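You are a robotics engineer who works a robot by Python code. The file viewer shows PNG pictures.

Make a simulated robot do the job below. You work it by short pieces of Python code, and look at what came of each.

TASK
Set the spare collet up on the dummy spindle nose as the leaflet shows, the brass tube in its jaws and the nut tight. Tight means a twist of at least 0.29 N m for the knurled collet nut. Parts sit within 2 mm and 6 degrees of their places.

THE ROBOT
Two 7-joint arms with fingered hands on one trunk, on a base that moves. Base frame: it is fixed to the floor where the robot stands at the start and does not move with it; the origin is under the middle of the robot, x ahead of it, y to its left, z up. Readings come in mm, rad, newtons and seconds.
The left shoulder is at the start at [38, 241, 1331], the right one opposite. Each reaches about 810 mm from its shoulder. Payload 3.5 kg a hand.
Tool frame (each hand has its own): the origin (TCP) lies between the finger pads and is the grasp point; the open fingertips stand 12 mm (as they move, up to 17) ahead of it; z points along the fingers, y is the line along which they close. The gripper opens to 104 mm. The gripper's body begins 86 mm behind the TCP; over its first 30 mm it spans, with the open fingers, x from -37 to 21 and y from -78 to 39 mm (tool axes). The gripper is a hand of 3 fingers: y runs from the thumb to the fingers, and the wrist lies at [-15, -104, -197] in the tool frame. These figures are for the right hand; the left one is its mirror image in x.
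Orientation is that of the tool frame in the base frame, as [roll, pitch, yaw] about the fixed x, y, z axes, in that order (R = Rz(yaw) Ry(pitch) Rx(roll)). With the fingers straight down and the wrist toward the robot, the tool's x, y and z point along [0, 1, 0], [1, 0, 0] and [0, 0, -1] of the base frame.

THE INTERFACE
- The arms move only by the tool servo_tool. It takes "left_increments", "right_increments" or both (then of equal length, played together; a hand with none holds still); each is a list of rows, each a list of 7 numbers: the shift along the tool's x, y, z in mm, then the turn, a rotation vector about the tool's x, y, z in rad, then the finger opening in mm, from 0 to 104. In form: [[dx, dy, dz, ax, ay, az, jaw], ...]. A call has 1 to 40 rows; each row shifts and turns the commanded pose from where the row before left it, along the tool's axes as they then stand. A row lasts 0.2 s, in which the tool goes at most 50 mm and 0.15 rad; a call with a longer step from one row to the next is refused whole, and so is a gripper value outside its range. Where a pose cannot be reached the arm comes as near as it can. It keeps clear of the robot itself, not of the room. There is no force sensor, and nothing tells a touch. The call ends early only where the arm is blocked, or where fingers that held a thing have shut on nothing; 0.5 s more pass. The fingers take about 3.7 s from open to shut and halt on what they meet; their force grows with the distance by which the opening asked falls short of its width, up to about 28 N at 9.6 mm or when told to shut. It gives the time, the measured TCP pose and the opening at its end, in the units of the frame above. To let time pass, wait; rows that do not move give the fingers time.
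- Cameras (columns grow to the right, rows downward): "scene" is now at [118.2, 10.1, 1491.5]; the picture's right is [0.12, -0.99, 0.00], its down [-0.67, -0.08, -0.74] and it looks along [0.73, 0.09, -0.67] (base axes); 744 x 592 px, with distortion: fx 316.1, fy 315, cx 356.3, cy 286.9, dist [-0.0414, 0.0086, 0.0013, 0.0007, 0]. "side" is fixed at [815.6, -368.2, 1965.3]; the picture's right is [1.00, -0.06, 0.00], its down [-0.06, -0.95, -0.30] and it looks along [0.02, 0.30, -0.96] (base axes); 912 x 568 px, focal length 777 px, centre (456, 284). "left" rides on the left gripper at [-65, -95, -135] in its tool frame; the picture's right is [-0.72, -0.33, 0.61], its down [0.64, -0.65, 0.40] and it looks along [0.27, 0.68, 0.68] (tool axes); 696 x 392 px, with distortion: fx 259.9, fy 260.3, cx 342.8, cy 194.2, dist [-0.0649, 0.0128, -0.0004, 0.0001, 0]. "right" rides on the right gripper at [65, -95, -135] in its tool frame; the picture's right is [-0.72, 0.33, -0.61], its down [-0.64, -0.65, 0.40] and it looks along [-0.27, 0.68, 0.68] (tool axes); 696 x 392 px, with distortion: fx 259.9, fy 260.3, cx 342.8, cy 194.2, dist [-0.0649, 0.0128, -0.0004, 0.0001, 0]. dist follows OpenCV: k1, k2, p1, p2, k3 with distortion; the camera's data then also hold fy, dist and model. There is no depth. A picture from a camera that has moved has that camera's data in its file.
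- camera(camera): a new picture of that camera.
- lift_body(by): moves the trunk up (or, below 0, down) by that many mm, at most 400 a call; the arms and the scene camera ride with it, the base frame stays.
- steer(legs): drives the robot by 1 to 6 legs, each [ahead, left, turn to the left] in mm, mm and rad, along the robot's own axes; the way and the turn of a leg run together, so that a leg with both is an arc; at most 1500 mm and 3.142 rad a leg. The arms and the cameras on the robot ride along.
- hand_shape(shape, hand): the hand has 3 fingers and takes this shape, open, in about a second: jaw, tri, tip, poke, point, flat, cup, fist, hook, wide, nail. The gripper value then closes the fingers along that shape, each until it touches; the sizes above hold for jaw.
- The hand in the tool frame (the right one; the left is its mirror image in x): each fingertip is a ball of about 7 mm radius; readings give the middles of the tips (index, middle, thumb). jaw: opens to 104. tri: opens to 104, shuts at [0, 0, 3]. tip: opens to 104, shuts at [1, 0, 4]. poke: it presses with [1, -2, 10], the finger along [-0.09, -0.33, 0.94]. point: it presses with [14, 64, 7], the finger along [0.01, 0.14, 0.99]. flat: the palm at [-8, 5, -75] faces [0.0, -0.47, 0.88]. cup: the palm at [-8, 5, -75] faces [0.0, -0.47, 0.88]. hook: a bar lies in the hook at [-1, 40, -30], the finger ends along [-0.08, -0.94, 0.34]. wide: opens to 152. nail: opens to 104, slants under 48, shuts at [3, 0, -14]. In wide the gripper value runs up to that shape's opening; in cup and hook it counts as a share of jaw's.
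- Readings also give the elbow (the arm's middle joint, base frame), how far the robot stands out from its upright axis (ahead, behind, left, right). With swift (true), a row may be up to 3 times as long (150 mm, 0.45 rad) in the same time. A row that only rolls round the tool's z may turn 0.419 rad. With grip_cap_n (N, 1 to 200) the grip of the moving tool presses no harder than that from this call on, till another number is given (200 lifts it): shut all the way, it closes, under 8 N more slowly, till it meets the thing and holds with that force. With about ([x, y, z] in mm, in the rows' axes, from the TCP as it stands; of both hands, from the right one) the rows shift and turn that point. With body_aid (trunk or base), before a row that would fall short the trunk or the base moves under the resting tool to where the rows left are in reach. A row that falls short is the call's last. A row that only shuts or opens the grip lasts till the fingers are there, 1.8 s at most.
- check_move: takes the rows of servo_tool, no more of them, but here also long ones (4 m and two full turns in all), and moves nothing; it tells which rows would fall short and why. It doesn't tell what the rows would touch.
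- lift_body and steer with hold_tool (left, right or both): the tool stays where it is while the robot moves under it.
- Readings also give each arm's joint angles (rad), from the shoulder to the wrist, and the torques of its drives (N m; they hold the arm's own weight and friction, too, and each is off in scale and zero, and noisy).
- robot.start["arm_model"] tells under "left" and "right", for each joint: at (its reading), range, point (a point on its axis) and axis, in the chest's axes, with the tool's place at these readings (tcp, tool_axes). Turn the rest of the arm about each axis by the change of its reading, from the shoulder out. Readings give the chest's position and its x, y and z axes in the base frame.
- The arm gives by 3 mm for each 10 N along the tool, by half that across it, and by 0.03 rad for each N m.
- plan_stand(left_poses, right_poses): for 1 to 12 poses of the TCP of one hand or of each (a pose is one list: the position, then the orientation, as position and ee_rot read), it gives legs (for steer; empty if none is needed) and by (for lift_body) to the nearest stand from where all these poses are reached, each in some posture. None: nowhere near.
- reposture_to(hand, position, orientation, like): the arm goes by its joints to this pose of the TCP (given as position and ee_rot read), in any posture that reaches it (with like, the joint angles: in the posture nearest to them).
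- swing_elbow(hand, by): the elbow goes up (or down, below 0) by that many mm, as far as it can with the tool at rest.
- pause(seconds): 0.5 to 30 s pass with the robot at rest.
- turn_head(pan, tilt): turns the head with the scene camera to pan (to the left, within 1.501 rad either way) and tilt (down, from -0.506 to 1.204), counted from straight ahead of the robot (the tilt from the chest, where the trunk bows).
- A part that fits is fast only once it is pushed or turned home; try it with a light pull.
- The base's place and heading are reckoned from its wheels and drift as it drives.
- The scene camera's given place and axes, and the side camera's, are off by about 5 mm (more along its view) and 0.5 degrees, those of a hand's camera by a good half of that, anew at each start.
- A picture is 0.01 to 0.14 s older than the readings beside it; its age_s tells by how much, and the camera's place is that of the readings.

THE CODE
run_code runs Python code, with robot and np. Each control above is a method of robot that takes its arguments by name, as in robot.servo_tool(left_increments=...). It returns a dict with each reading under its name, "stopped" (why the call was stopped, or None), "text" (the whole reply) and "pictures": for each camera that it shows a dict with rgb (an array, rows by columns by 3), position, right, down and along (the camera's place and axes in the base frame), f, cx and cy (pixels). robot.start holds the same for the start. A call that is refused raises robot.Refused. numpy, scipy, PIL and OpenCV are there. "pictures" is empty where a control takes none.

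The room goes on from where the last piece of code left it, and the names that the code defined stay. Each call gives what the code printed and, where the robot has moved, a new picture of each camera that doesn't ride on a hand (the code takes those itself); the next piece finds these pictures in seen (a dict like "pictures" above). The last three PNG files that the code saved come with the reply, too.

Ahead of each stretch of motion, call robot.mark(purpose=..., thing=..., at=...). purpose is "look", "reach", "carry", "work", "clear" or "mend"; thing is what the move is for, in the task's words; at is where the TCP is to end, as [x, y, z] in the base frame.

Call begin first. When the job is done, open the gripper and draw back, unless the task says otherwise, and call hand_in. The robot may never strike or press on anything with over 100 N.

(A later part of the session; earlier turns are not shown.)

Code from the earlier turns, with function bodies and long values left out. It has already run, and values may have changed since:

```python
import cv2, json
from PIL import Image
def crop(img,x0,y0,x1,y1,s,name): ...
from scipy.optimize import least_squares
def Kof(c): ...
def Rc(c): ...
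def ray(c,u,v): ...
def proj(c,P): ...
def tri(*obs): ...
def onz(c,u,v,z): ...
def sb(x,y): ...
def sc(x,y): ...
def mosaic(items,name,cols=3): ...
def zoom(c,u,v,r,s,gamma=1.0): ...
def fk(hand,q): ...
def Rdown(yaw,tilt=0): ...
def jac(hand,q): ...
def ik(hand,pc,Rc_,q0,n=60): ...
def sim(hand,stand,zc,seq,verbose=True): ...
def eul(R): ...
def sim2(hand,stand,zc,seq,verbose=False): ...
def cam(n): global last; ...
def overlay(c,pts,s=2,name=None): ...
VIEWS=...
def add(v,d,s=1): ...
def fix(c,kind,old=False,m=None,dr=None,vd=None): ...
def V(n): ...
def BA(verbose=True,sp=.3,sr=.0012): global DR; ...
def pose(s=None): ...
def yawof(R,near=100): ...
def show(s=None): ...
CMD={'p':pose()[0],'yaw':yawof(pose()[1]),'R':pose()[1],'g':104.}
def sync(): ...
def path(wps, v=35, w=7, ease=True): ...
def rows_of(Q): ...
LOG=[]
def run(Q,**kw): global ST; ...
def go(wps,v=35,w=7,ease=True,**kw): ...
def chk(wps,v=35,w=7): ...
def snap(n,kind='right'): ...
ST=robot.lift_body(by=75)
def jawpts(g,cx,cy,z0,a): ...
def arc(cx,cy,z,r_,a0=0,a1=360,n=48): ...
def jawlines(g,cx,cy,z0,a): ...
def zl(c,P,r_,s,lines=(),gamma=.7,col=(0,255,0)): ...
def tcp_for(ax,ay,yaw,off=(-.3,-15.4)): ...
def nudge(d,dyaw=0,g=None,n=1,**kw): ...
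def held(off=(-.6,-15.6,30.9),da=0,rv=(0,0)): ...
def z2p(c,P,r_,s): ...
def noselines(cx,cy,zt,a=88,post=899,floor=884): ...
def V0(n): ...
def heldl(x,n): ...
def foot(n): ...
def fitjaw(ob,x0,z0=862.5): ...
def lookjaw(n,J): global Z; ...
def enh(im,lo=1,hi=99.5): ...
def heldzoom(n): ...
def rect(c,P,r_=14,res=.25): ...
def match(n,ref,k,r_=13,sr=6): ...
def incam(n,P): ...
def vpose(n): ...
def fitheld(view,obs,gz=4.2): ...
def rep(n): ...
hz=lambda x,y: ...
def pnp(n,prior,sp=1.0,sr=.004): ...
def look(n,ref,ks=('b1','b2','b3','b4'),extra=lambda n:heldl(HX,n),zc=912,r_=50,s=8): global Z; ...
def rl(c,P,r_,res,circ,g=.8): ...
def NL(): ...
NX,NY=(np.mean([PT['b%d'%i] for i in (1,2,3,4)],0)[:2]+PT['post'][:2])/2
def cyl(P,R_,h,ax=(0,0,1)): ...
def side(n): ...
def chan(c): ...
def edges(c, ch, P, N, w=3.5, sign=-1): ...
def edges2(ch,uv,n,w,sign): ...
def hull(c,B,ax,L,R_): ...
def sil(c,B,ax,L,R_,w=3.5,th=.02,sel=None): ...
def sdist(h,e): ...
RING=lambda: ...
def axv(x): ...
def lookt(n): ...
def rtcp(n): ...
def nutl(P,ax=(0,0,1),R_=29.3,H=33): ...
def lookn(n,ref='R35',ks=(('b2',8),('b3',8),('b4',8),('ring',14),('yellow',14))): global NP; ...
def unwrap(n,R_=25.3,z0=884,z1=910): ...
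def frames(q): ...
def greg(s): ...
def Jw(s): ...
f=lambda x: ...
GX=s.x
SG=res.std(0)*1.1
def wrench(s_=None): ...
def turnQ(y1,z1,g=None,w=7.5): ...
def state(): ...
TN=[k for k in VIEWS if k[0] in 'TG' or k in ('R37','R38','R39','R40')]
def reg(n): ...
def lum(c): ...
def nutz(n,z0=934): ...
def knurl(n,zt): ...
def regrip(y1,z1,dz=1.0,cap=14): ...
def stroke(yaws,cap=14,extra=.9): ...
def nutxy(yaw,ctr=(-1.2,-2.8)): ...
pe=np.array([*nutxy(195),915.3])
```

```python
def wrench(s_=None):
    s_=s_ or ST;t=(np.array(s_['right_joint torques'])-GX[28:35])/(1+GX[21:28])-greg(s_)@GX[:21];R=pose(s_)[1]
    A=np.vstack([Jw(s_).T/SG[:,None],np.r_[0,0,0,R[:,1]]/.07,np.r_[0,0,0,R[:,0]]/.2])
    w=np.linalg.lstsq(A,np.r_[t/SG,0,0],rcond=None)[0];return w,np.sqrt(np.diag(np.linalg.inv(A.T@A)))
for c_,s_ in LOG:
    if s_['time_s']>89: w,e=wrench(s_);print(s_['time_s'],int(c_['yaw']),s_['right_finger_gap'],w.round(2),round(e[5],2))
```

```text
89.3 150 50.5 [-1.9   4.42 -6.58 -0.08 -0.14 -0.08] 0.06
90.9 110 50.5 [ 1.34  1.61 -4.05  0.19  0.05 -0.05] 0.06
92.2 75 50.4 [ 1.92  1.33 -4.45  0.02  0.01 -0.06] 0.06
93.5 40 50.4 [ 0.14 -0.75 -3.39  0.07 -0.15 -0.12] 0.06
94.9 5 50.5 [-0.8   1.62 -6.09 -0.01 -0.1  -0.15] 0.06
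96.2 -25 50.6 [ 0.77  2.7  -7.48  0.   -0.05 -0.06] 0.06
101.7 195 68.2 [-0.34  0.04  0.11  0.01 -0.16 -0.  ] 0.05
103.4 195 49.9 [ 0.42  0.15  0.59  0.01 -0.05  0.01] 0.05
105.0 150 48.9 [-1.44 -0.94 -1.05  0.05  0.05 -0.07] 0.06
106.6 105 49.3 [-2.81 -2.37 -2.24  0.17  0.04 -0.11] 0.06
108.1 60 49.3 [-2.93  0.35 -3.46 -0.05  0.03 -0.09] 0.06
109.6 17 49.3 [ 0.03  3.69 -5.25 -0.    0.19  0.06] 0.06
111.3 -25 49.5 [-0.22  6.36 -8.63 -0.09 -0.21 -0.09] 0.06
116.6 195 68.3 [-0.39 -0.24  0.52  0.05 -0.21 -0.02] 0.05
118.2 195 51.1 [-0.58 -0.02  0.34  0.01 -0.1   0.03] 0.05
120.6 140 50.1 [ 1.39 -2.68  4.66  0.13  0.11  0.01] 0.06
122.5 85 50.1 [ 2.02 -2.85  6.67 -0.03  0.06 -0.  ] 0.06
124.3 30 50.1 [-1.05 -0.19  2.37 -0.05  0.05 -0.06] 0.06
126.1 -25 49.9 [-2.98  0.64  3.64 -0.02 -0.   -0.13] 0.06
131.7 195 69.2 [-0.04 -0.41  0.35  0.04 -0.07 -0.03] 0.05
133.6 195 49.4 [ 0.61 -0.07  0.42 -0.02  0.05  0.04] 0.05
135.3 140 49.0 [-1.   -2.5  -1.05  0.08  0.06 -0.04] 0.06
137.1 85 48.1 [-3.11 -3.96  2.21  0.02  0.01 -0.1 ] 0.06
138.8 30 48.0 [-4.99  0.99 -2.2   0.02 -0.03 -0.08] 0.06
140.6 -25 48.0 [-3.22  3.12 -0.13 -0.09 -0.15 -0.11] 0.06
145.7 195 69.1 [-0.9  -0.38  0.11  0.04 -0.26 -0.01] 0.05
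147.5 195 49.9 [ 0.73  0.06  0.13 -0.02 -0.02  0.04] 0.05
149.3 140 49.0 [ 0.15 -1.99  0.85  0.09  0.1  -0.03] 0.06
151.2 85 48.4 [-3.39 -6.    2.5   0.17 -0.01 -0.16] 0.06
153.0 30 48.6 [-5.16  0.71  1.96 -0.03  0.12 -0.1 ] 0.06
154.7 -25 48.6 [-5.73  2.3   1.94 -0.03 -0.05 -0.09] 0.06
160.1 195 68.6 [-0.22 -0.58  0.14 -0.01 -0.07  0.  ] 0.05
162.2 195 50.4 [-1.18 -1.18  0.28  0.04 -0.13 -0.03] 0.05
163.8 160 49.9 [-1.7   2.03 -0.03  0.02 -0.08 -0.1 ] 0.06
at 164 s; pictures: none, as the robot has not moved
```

```python
def stroke(yaws,cap=14,extra=.5,lim=.24):
    ims=[];hit=False
    for yw in yaws:
        z=CMD['p'][2]-(CMD['yaw']-yw)/180-extra;extra=0
        run(turnQ(yw,z,w=8),grip_cap_n=cap);w=state();n='T%d'%len(LOG);snap(n);ims.append(zoom(VIEWS[n][0],325,250,85,3,.55));TN.append(n)
        if ST['stopped'] or w[5]<-lim: hit=True;break
    mosaic(ims,'a.png',3)
    for n in TN[-len(ims):]:
        reg(n);b,pl=nutz(n,930);print(n,'yaw %.0f'%yawof(vpose(n)[1]),'nut bottom %.1f nose foot %.1f diff %.1f'%(b,pl,b-pl),'tcp',rtcp(n)-[NX,NY,0])
    return hit
print(stroke((115,80,45,10,-25),extra=0))
```

```text
t 165.6 stop None p [1065.6  -31.3  915.7] yaw 115.70 z [-0.     0.001 -1.   ] gap 49.2 tips [[6.8, 30.5, 4.2], [-11.2, 30.5, 4.2], [-3.4, -36.3, 3.0]] 
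 q [-0.234, 1.246, -0.483, 1.693, 0.735, -0.29, 0.435] tq [3.43, 12.31, 4.67, 0.47, 0.11, 0.17, 0.45] elb [1221.8, -308.9, 1294.1] chest [722.6, -460.6, 1404.9] {"right joints allow a turn about the tool's z of": [4.189, 0.0]}
 >> F [ 4.2 -2.2  5. ] M [ 0.15  0.08 -0.52] +-0.06 yaw lag 0.70 dp [-0.501  0.525  1.344]
T81 yaw 115 nut bottom 896.9 nose foot 873.5 diff 23.4 tcp [ -2.946   0.991 915.991]
True
at 166 s; pictures: scene, side, a.png
```

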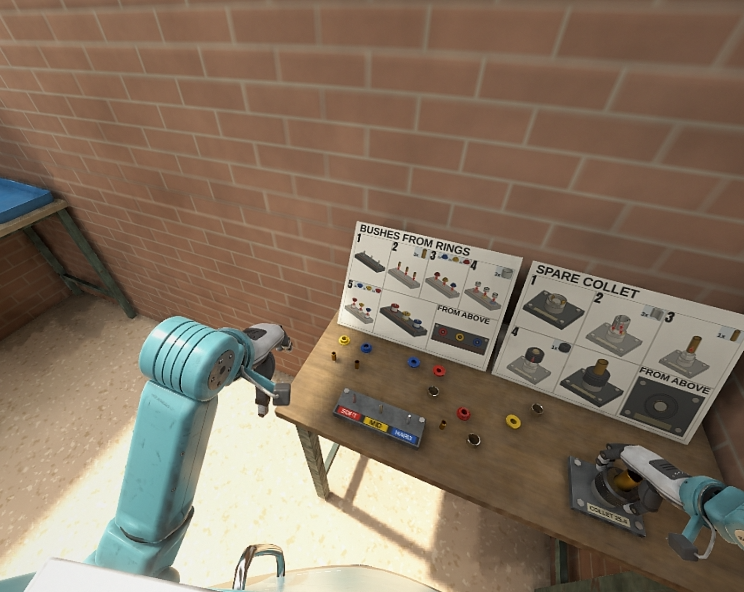

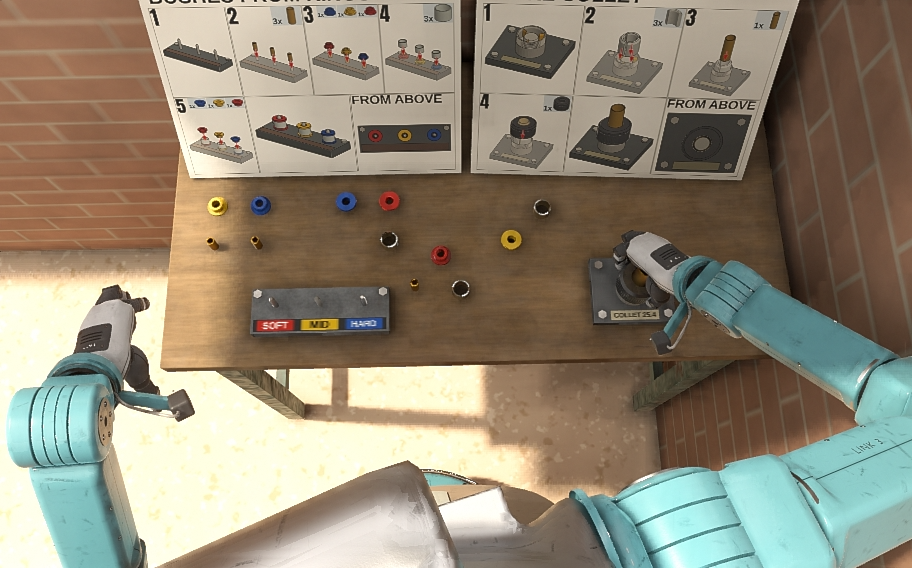

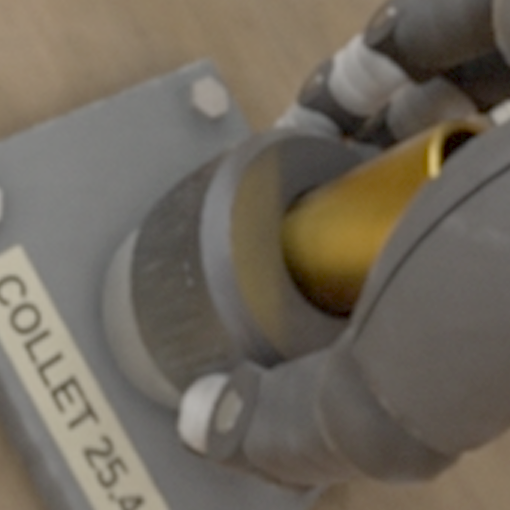

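```python
Image.fromarray(enh(zoom(VIEWS['R25'][0],236,85,72,9,.6))).save('a.png')
c=V('R21');print([ (onz(c,u/2,v/2,873.5)-[NX,NY,0]).round(1) for u,v in ((334,540),(586,436),(672,608))], [ (onz(V('R13'),u/2,v/2,873.5)-[NX,NY,0]).round(1) for u,v in ((426,438),(384,768),(634,728))])
```

```text
[array([ 59.1, -49.2, 873.5]), array([-59.6, -48. , 873.5]), array([-57.6,  48.7, 873.5])] [array([ 59. ,  48.6, 873.5]), array([-58.9,  49.8, 873.5]), array([-60.4, -48.8, 873.5])]
at 166 s; pictures: a.png
```

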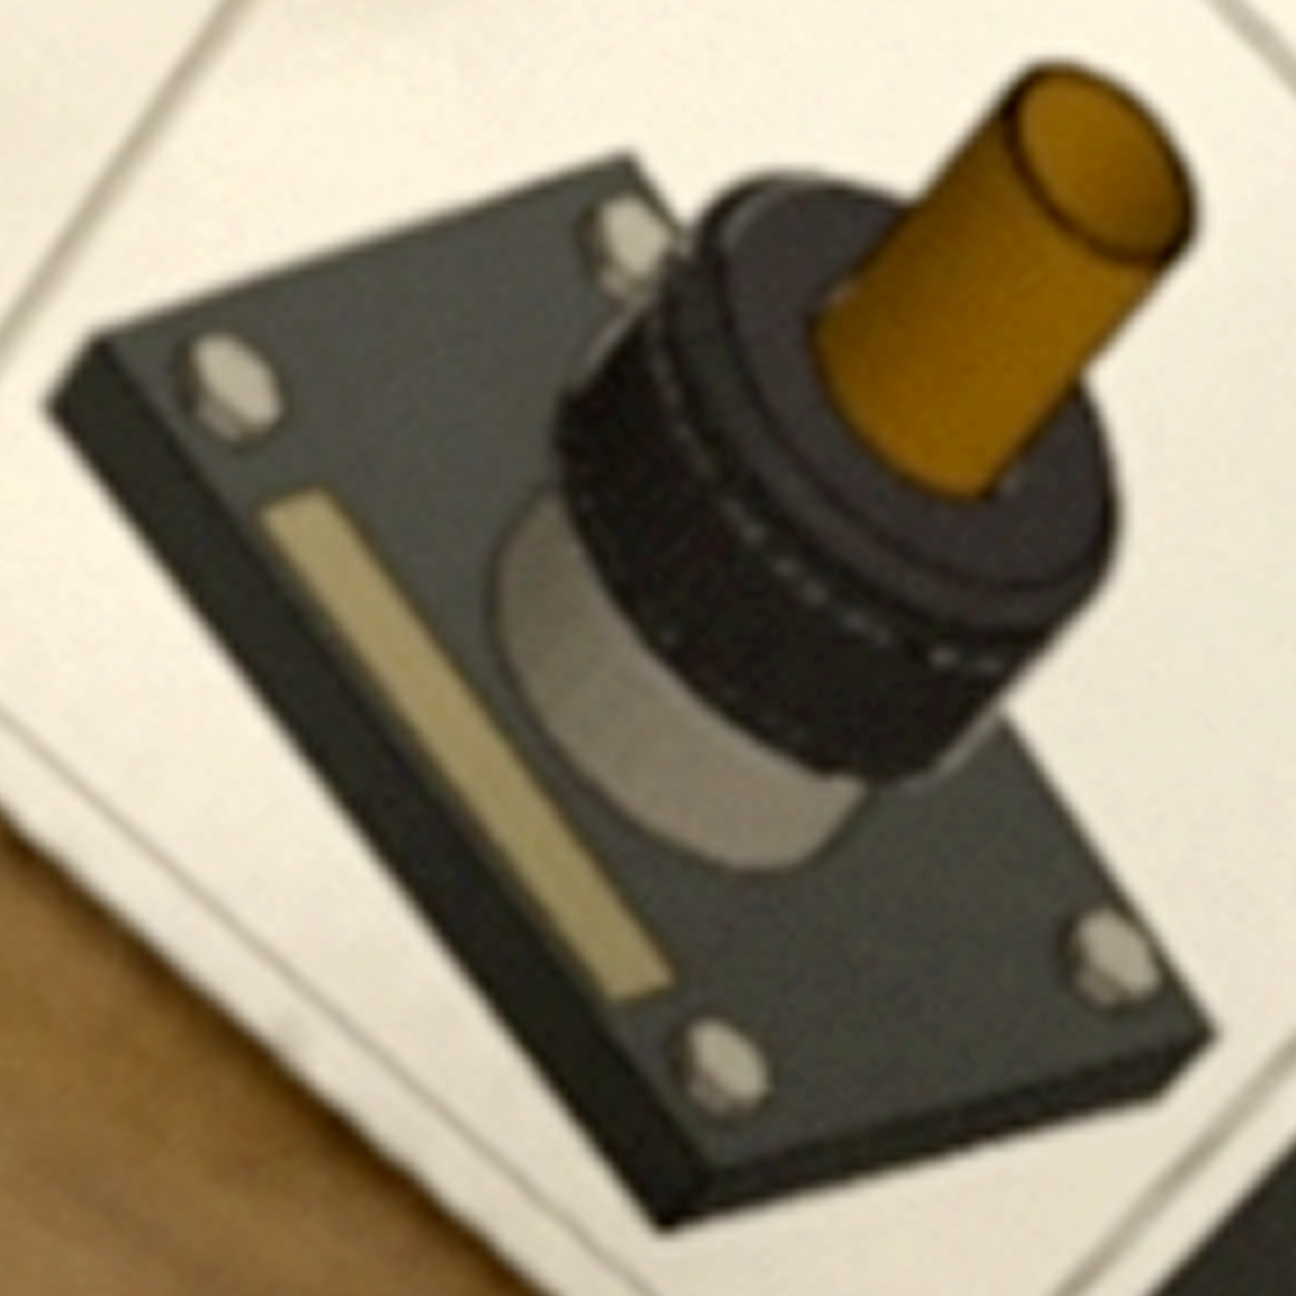

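```python
cR=VIEWS['R25'][0]
def und(q): q=np.array(q,float)/9+[164,13];return cv2.undistortPoints(q[:,None],Kof(cR),np.array(cR['dist']))[:,0]*2340+[960,980]
P3=np.array([[-59,-49,0],[-59,49,0],[59,49,0],[59,-49,0],[-59,-49,-12],[59,-49,-12],[59,49,-12],[0,0,96]],float)
p2=und([(102,336),(630,152),(1215,1036),(712,1168),(47,406),(664,1232),(1160,1096),(1102,162)])
circ={'foot':und([(490,600),(512,690),(575,780),(660,845),(765,872)]),'tube':und([(1010,125),(1060,63),(1192,210),(1140,262),(1050,212)]),'top':und([(722,270),(760,385),(850,505),(950,575),(1035,594)]),'bot':und([(560,470),(605,585),(700,698),(800,768),(870,788)])}
def pj(M,P): h=np.c_[P,np.ones(len(P))]@M.T;return h[:,:2]/h[:,2:]
A0=np.linalg.lstsq(np.c_[P3,np.ones(8)],p2,rcond=None)[0].T
def f(x):
    M=np.r_[x[:8],x[8:11]*1e-3,1].reshape(3,4)
    return np.concatenate([(pj(M,P3)-p2).ravel()]+[sdist(pj(M,arc(0,0,z,q,0,356,90)),circ[k]) for k,z,q in (('foot',0,25),('tube',96,12.4),('top',x[11],26.1),('bot',x[12],29.3))])
s=least_squares(f,np.r_[A0.ravel(),0,0,0,56,23]);print(s.x[11:],np.abs(s.fun).mean())
```

```text
[56.509 23.822] 2.3753740700137684
at 166 s; pictures: none, as the robot has not moved
```

```python
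robot.mark(purpose='work',thing='knurled collet nut',at=[NX,NY,915])
run(turnQ(110,CMD['p'][2]-.4,w=2.5),grip_cap_n=14);state()
```

```text
t 166.5 stop None p [1065.8  -30.5  915.9] yaw 110.37 z [ 0.002  0.004 -1.   ] gap 48.9 tips [[6.2, 29.0, 4.8], [-11.2, 30.5, 4.2], [-1.3, -36.4, 3.3]] 
 q [-0.316, 1.18, -0.351, 1.717, 0.616, -0.377, 0.548] tq [2.8, 7.97, 3.21, 2.82, 0.46, 0.5, 0.6] elb [1219.8, -322.1, 1277.9] chest [724.0, -460.1, 1405.2] {"right joints allow a turn about the tool's z of": [4.014, -0.175]}
 >> F [-2.3 -0.8 -1.5] M [ 0.01 -0.02 -0.49] +-0.06 yaw lag 0.37 dp [-0.511  1.135  1.944]
at 167 s; pictures: scene, side
```

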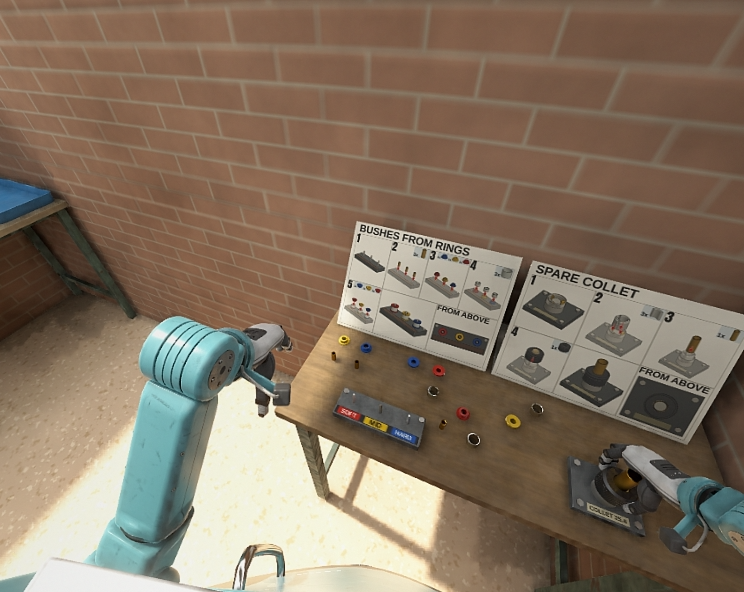

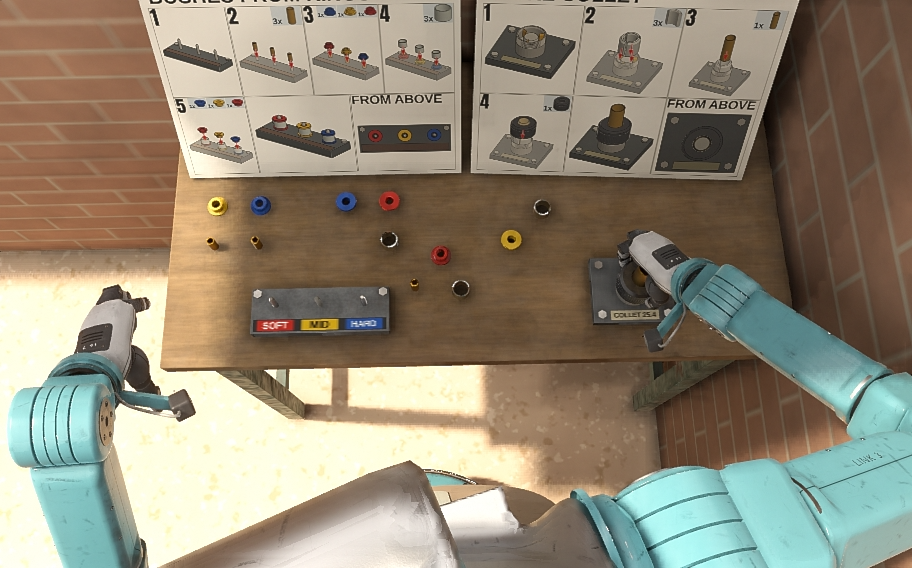

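```python
robot.mark(purpose='clear',thing='knurled collet nut',at=[950,-60,1030])
p0=CMD['p'].copy();g_=CMD['g'];CMD['g']=78
Q=np.vstack([[*p0,110,78],path([(p0[0]+1,p0[1],950,92,90,16),(p0[0]+1,p0[1],1000,80,100,22),(1010,-45,1025,75,104,35),(950,-60,1030,75,104,35)])]);CMD['g']=g_
t_=robot.check_move(right_increments=rows_of(Q))['text'];print(t_);assert 'every row' in t_
run(Q);state()
cs=side('SE');c=snap('RE');ce=snap('CE','scene');Qn=np.array([NX,NY,929.9]);L_=nutl(Qn)+[arc(NX,NY,969.5,12.7)]
mosaic([zl(cs,Qn,38,10,L_,.6),zl(cs,Qn,38,10,(),.6),zl(ce,Qn,38,10,(),.6),zl(c,Qn,95,4,(),.6)],'a.png',2)
```

```text
every row is in reach
right fingertips at the last pose, as now bent (base frame): [[952.0, -28.0, 1027.0], [968.0, -32.0, 1027.0], [942.0, -94.0, 1028.0]]
t 170.3 stop None p [ 947.4  -59.6 1033. ] yaw 74.84 z [ 0.004  0.007 -1.   ] gap 98.9 tips [[5.9, 58.6, 3.3], [-10.7, 58.0, 3.7], [-0.2, -59.4, 1.3]] 
 q [-0.145, 0.784, -0.284, 2.347, 0.082, -1.566, 1.166] tq [3.86, 5.15, 2.97, 4.13, -0.41, 0.12, 0.08] elb [1153.8, -334.0, 1186.8] chest [723.7, -460.2, 1405.6] {"right joints allow a turn about the tool's z of": [1.047, -4.538]}
 >> F [ 0.4 -0.2  1. ] M [-0.16  0.03  0.03] +-0.06 yaw lag -0.16 dp [-2.6  0.4  3. ]
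at 170 s; pictures: scene, side, a.png
```

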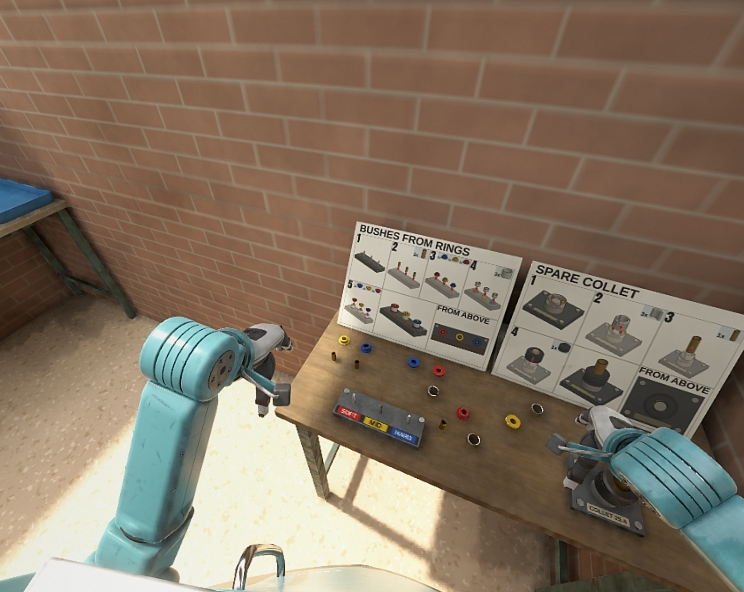

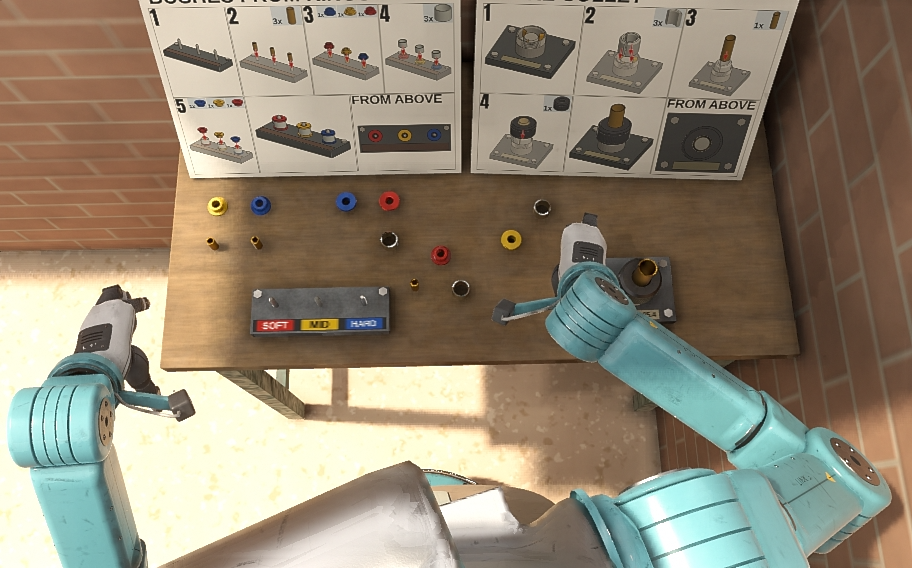

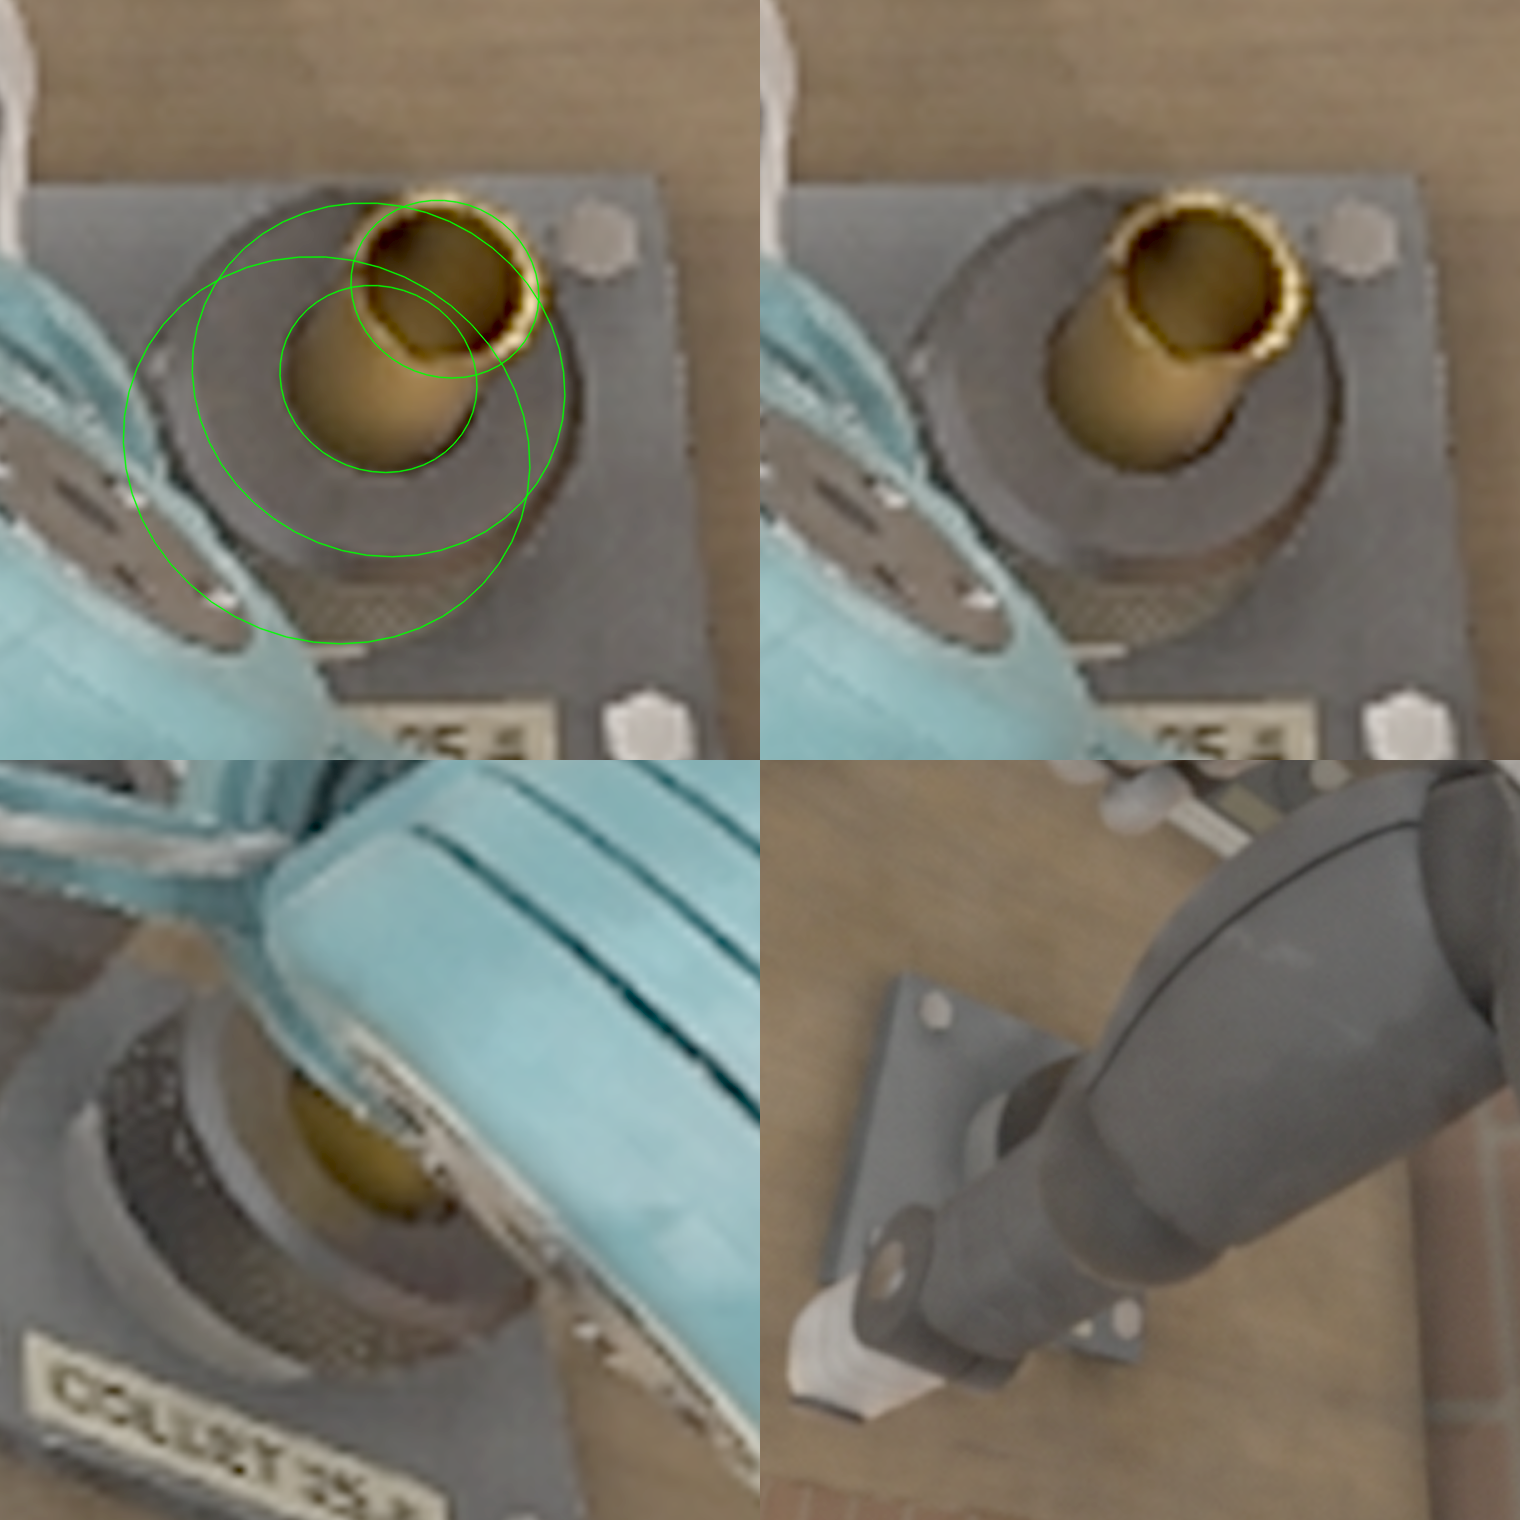

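Request:
hand_in()

```text
Handed in.
```

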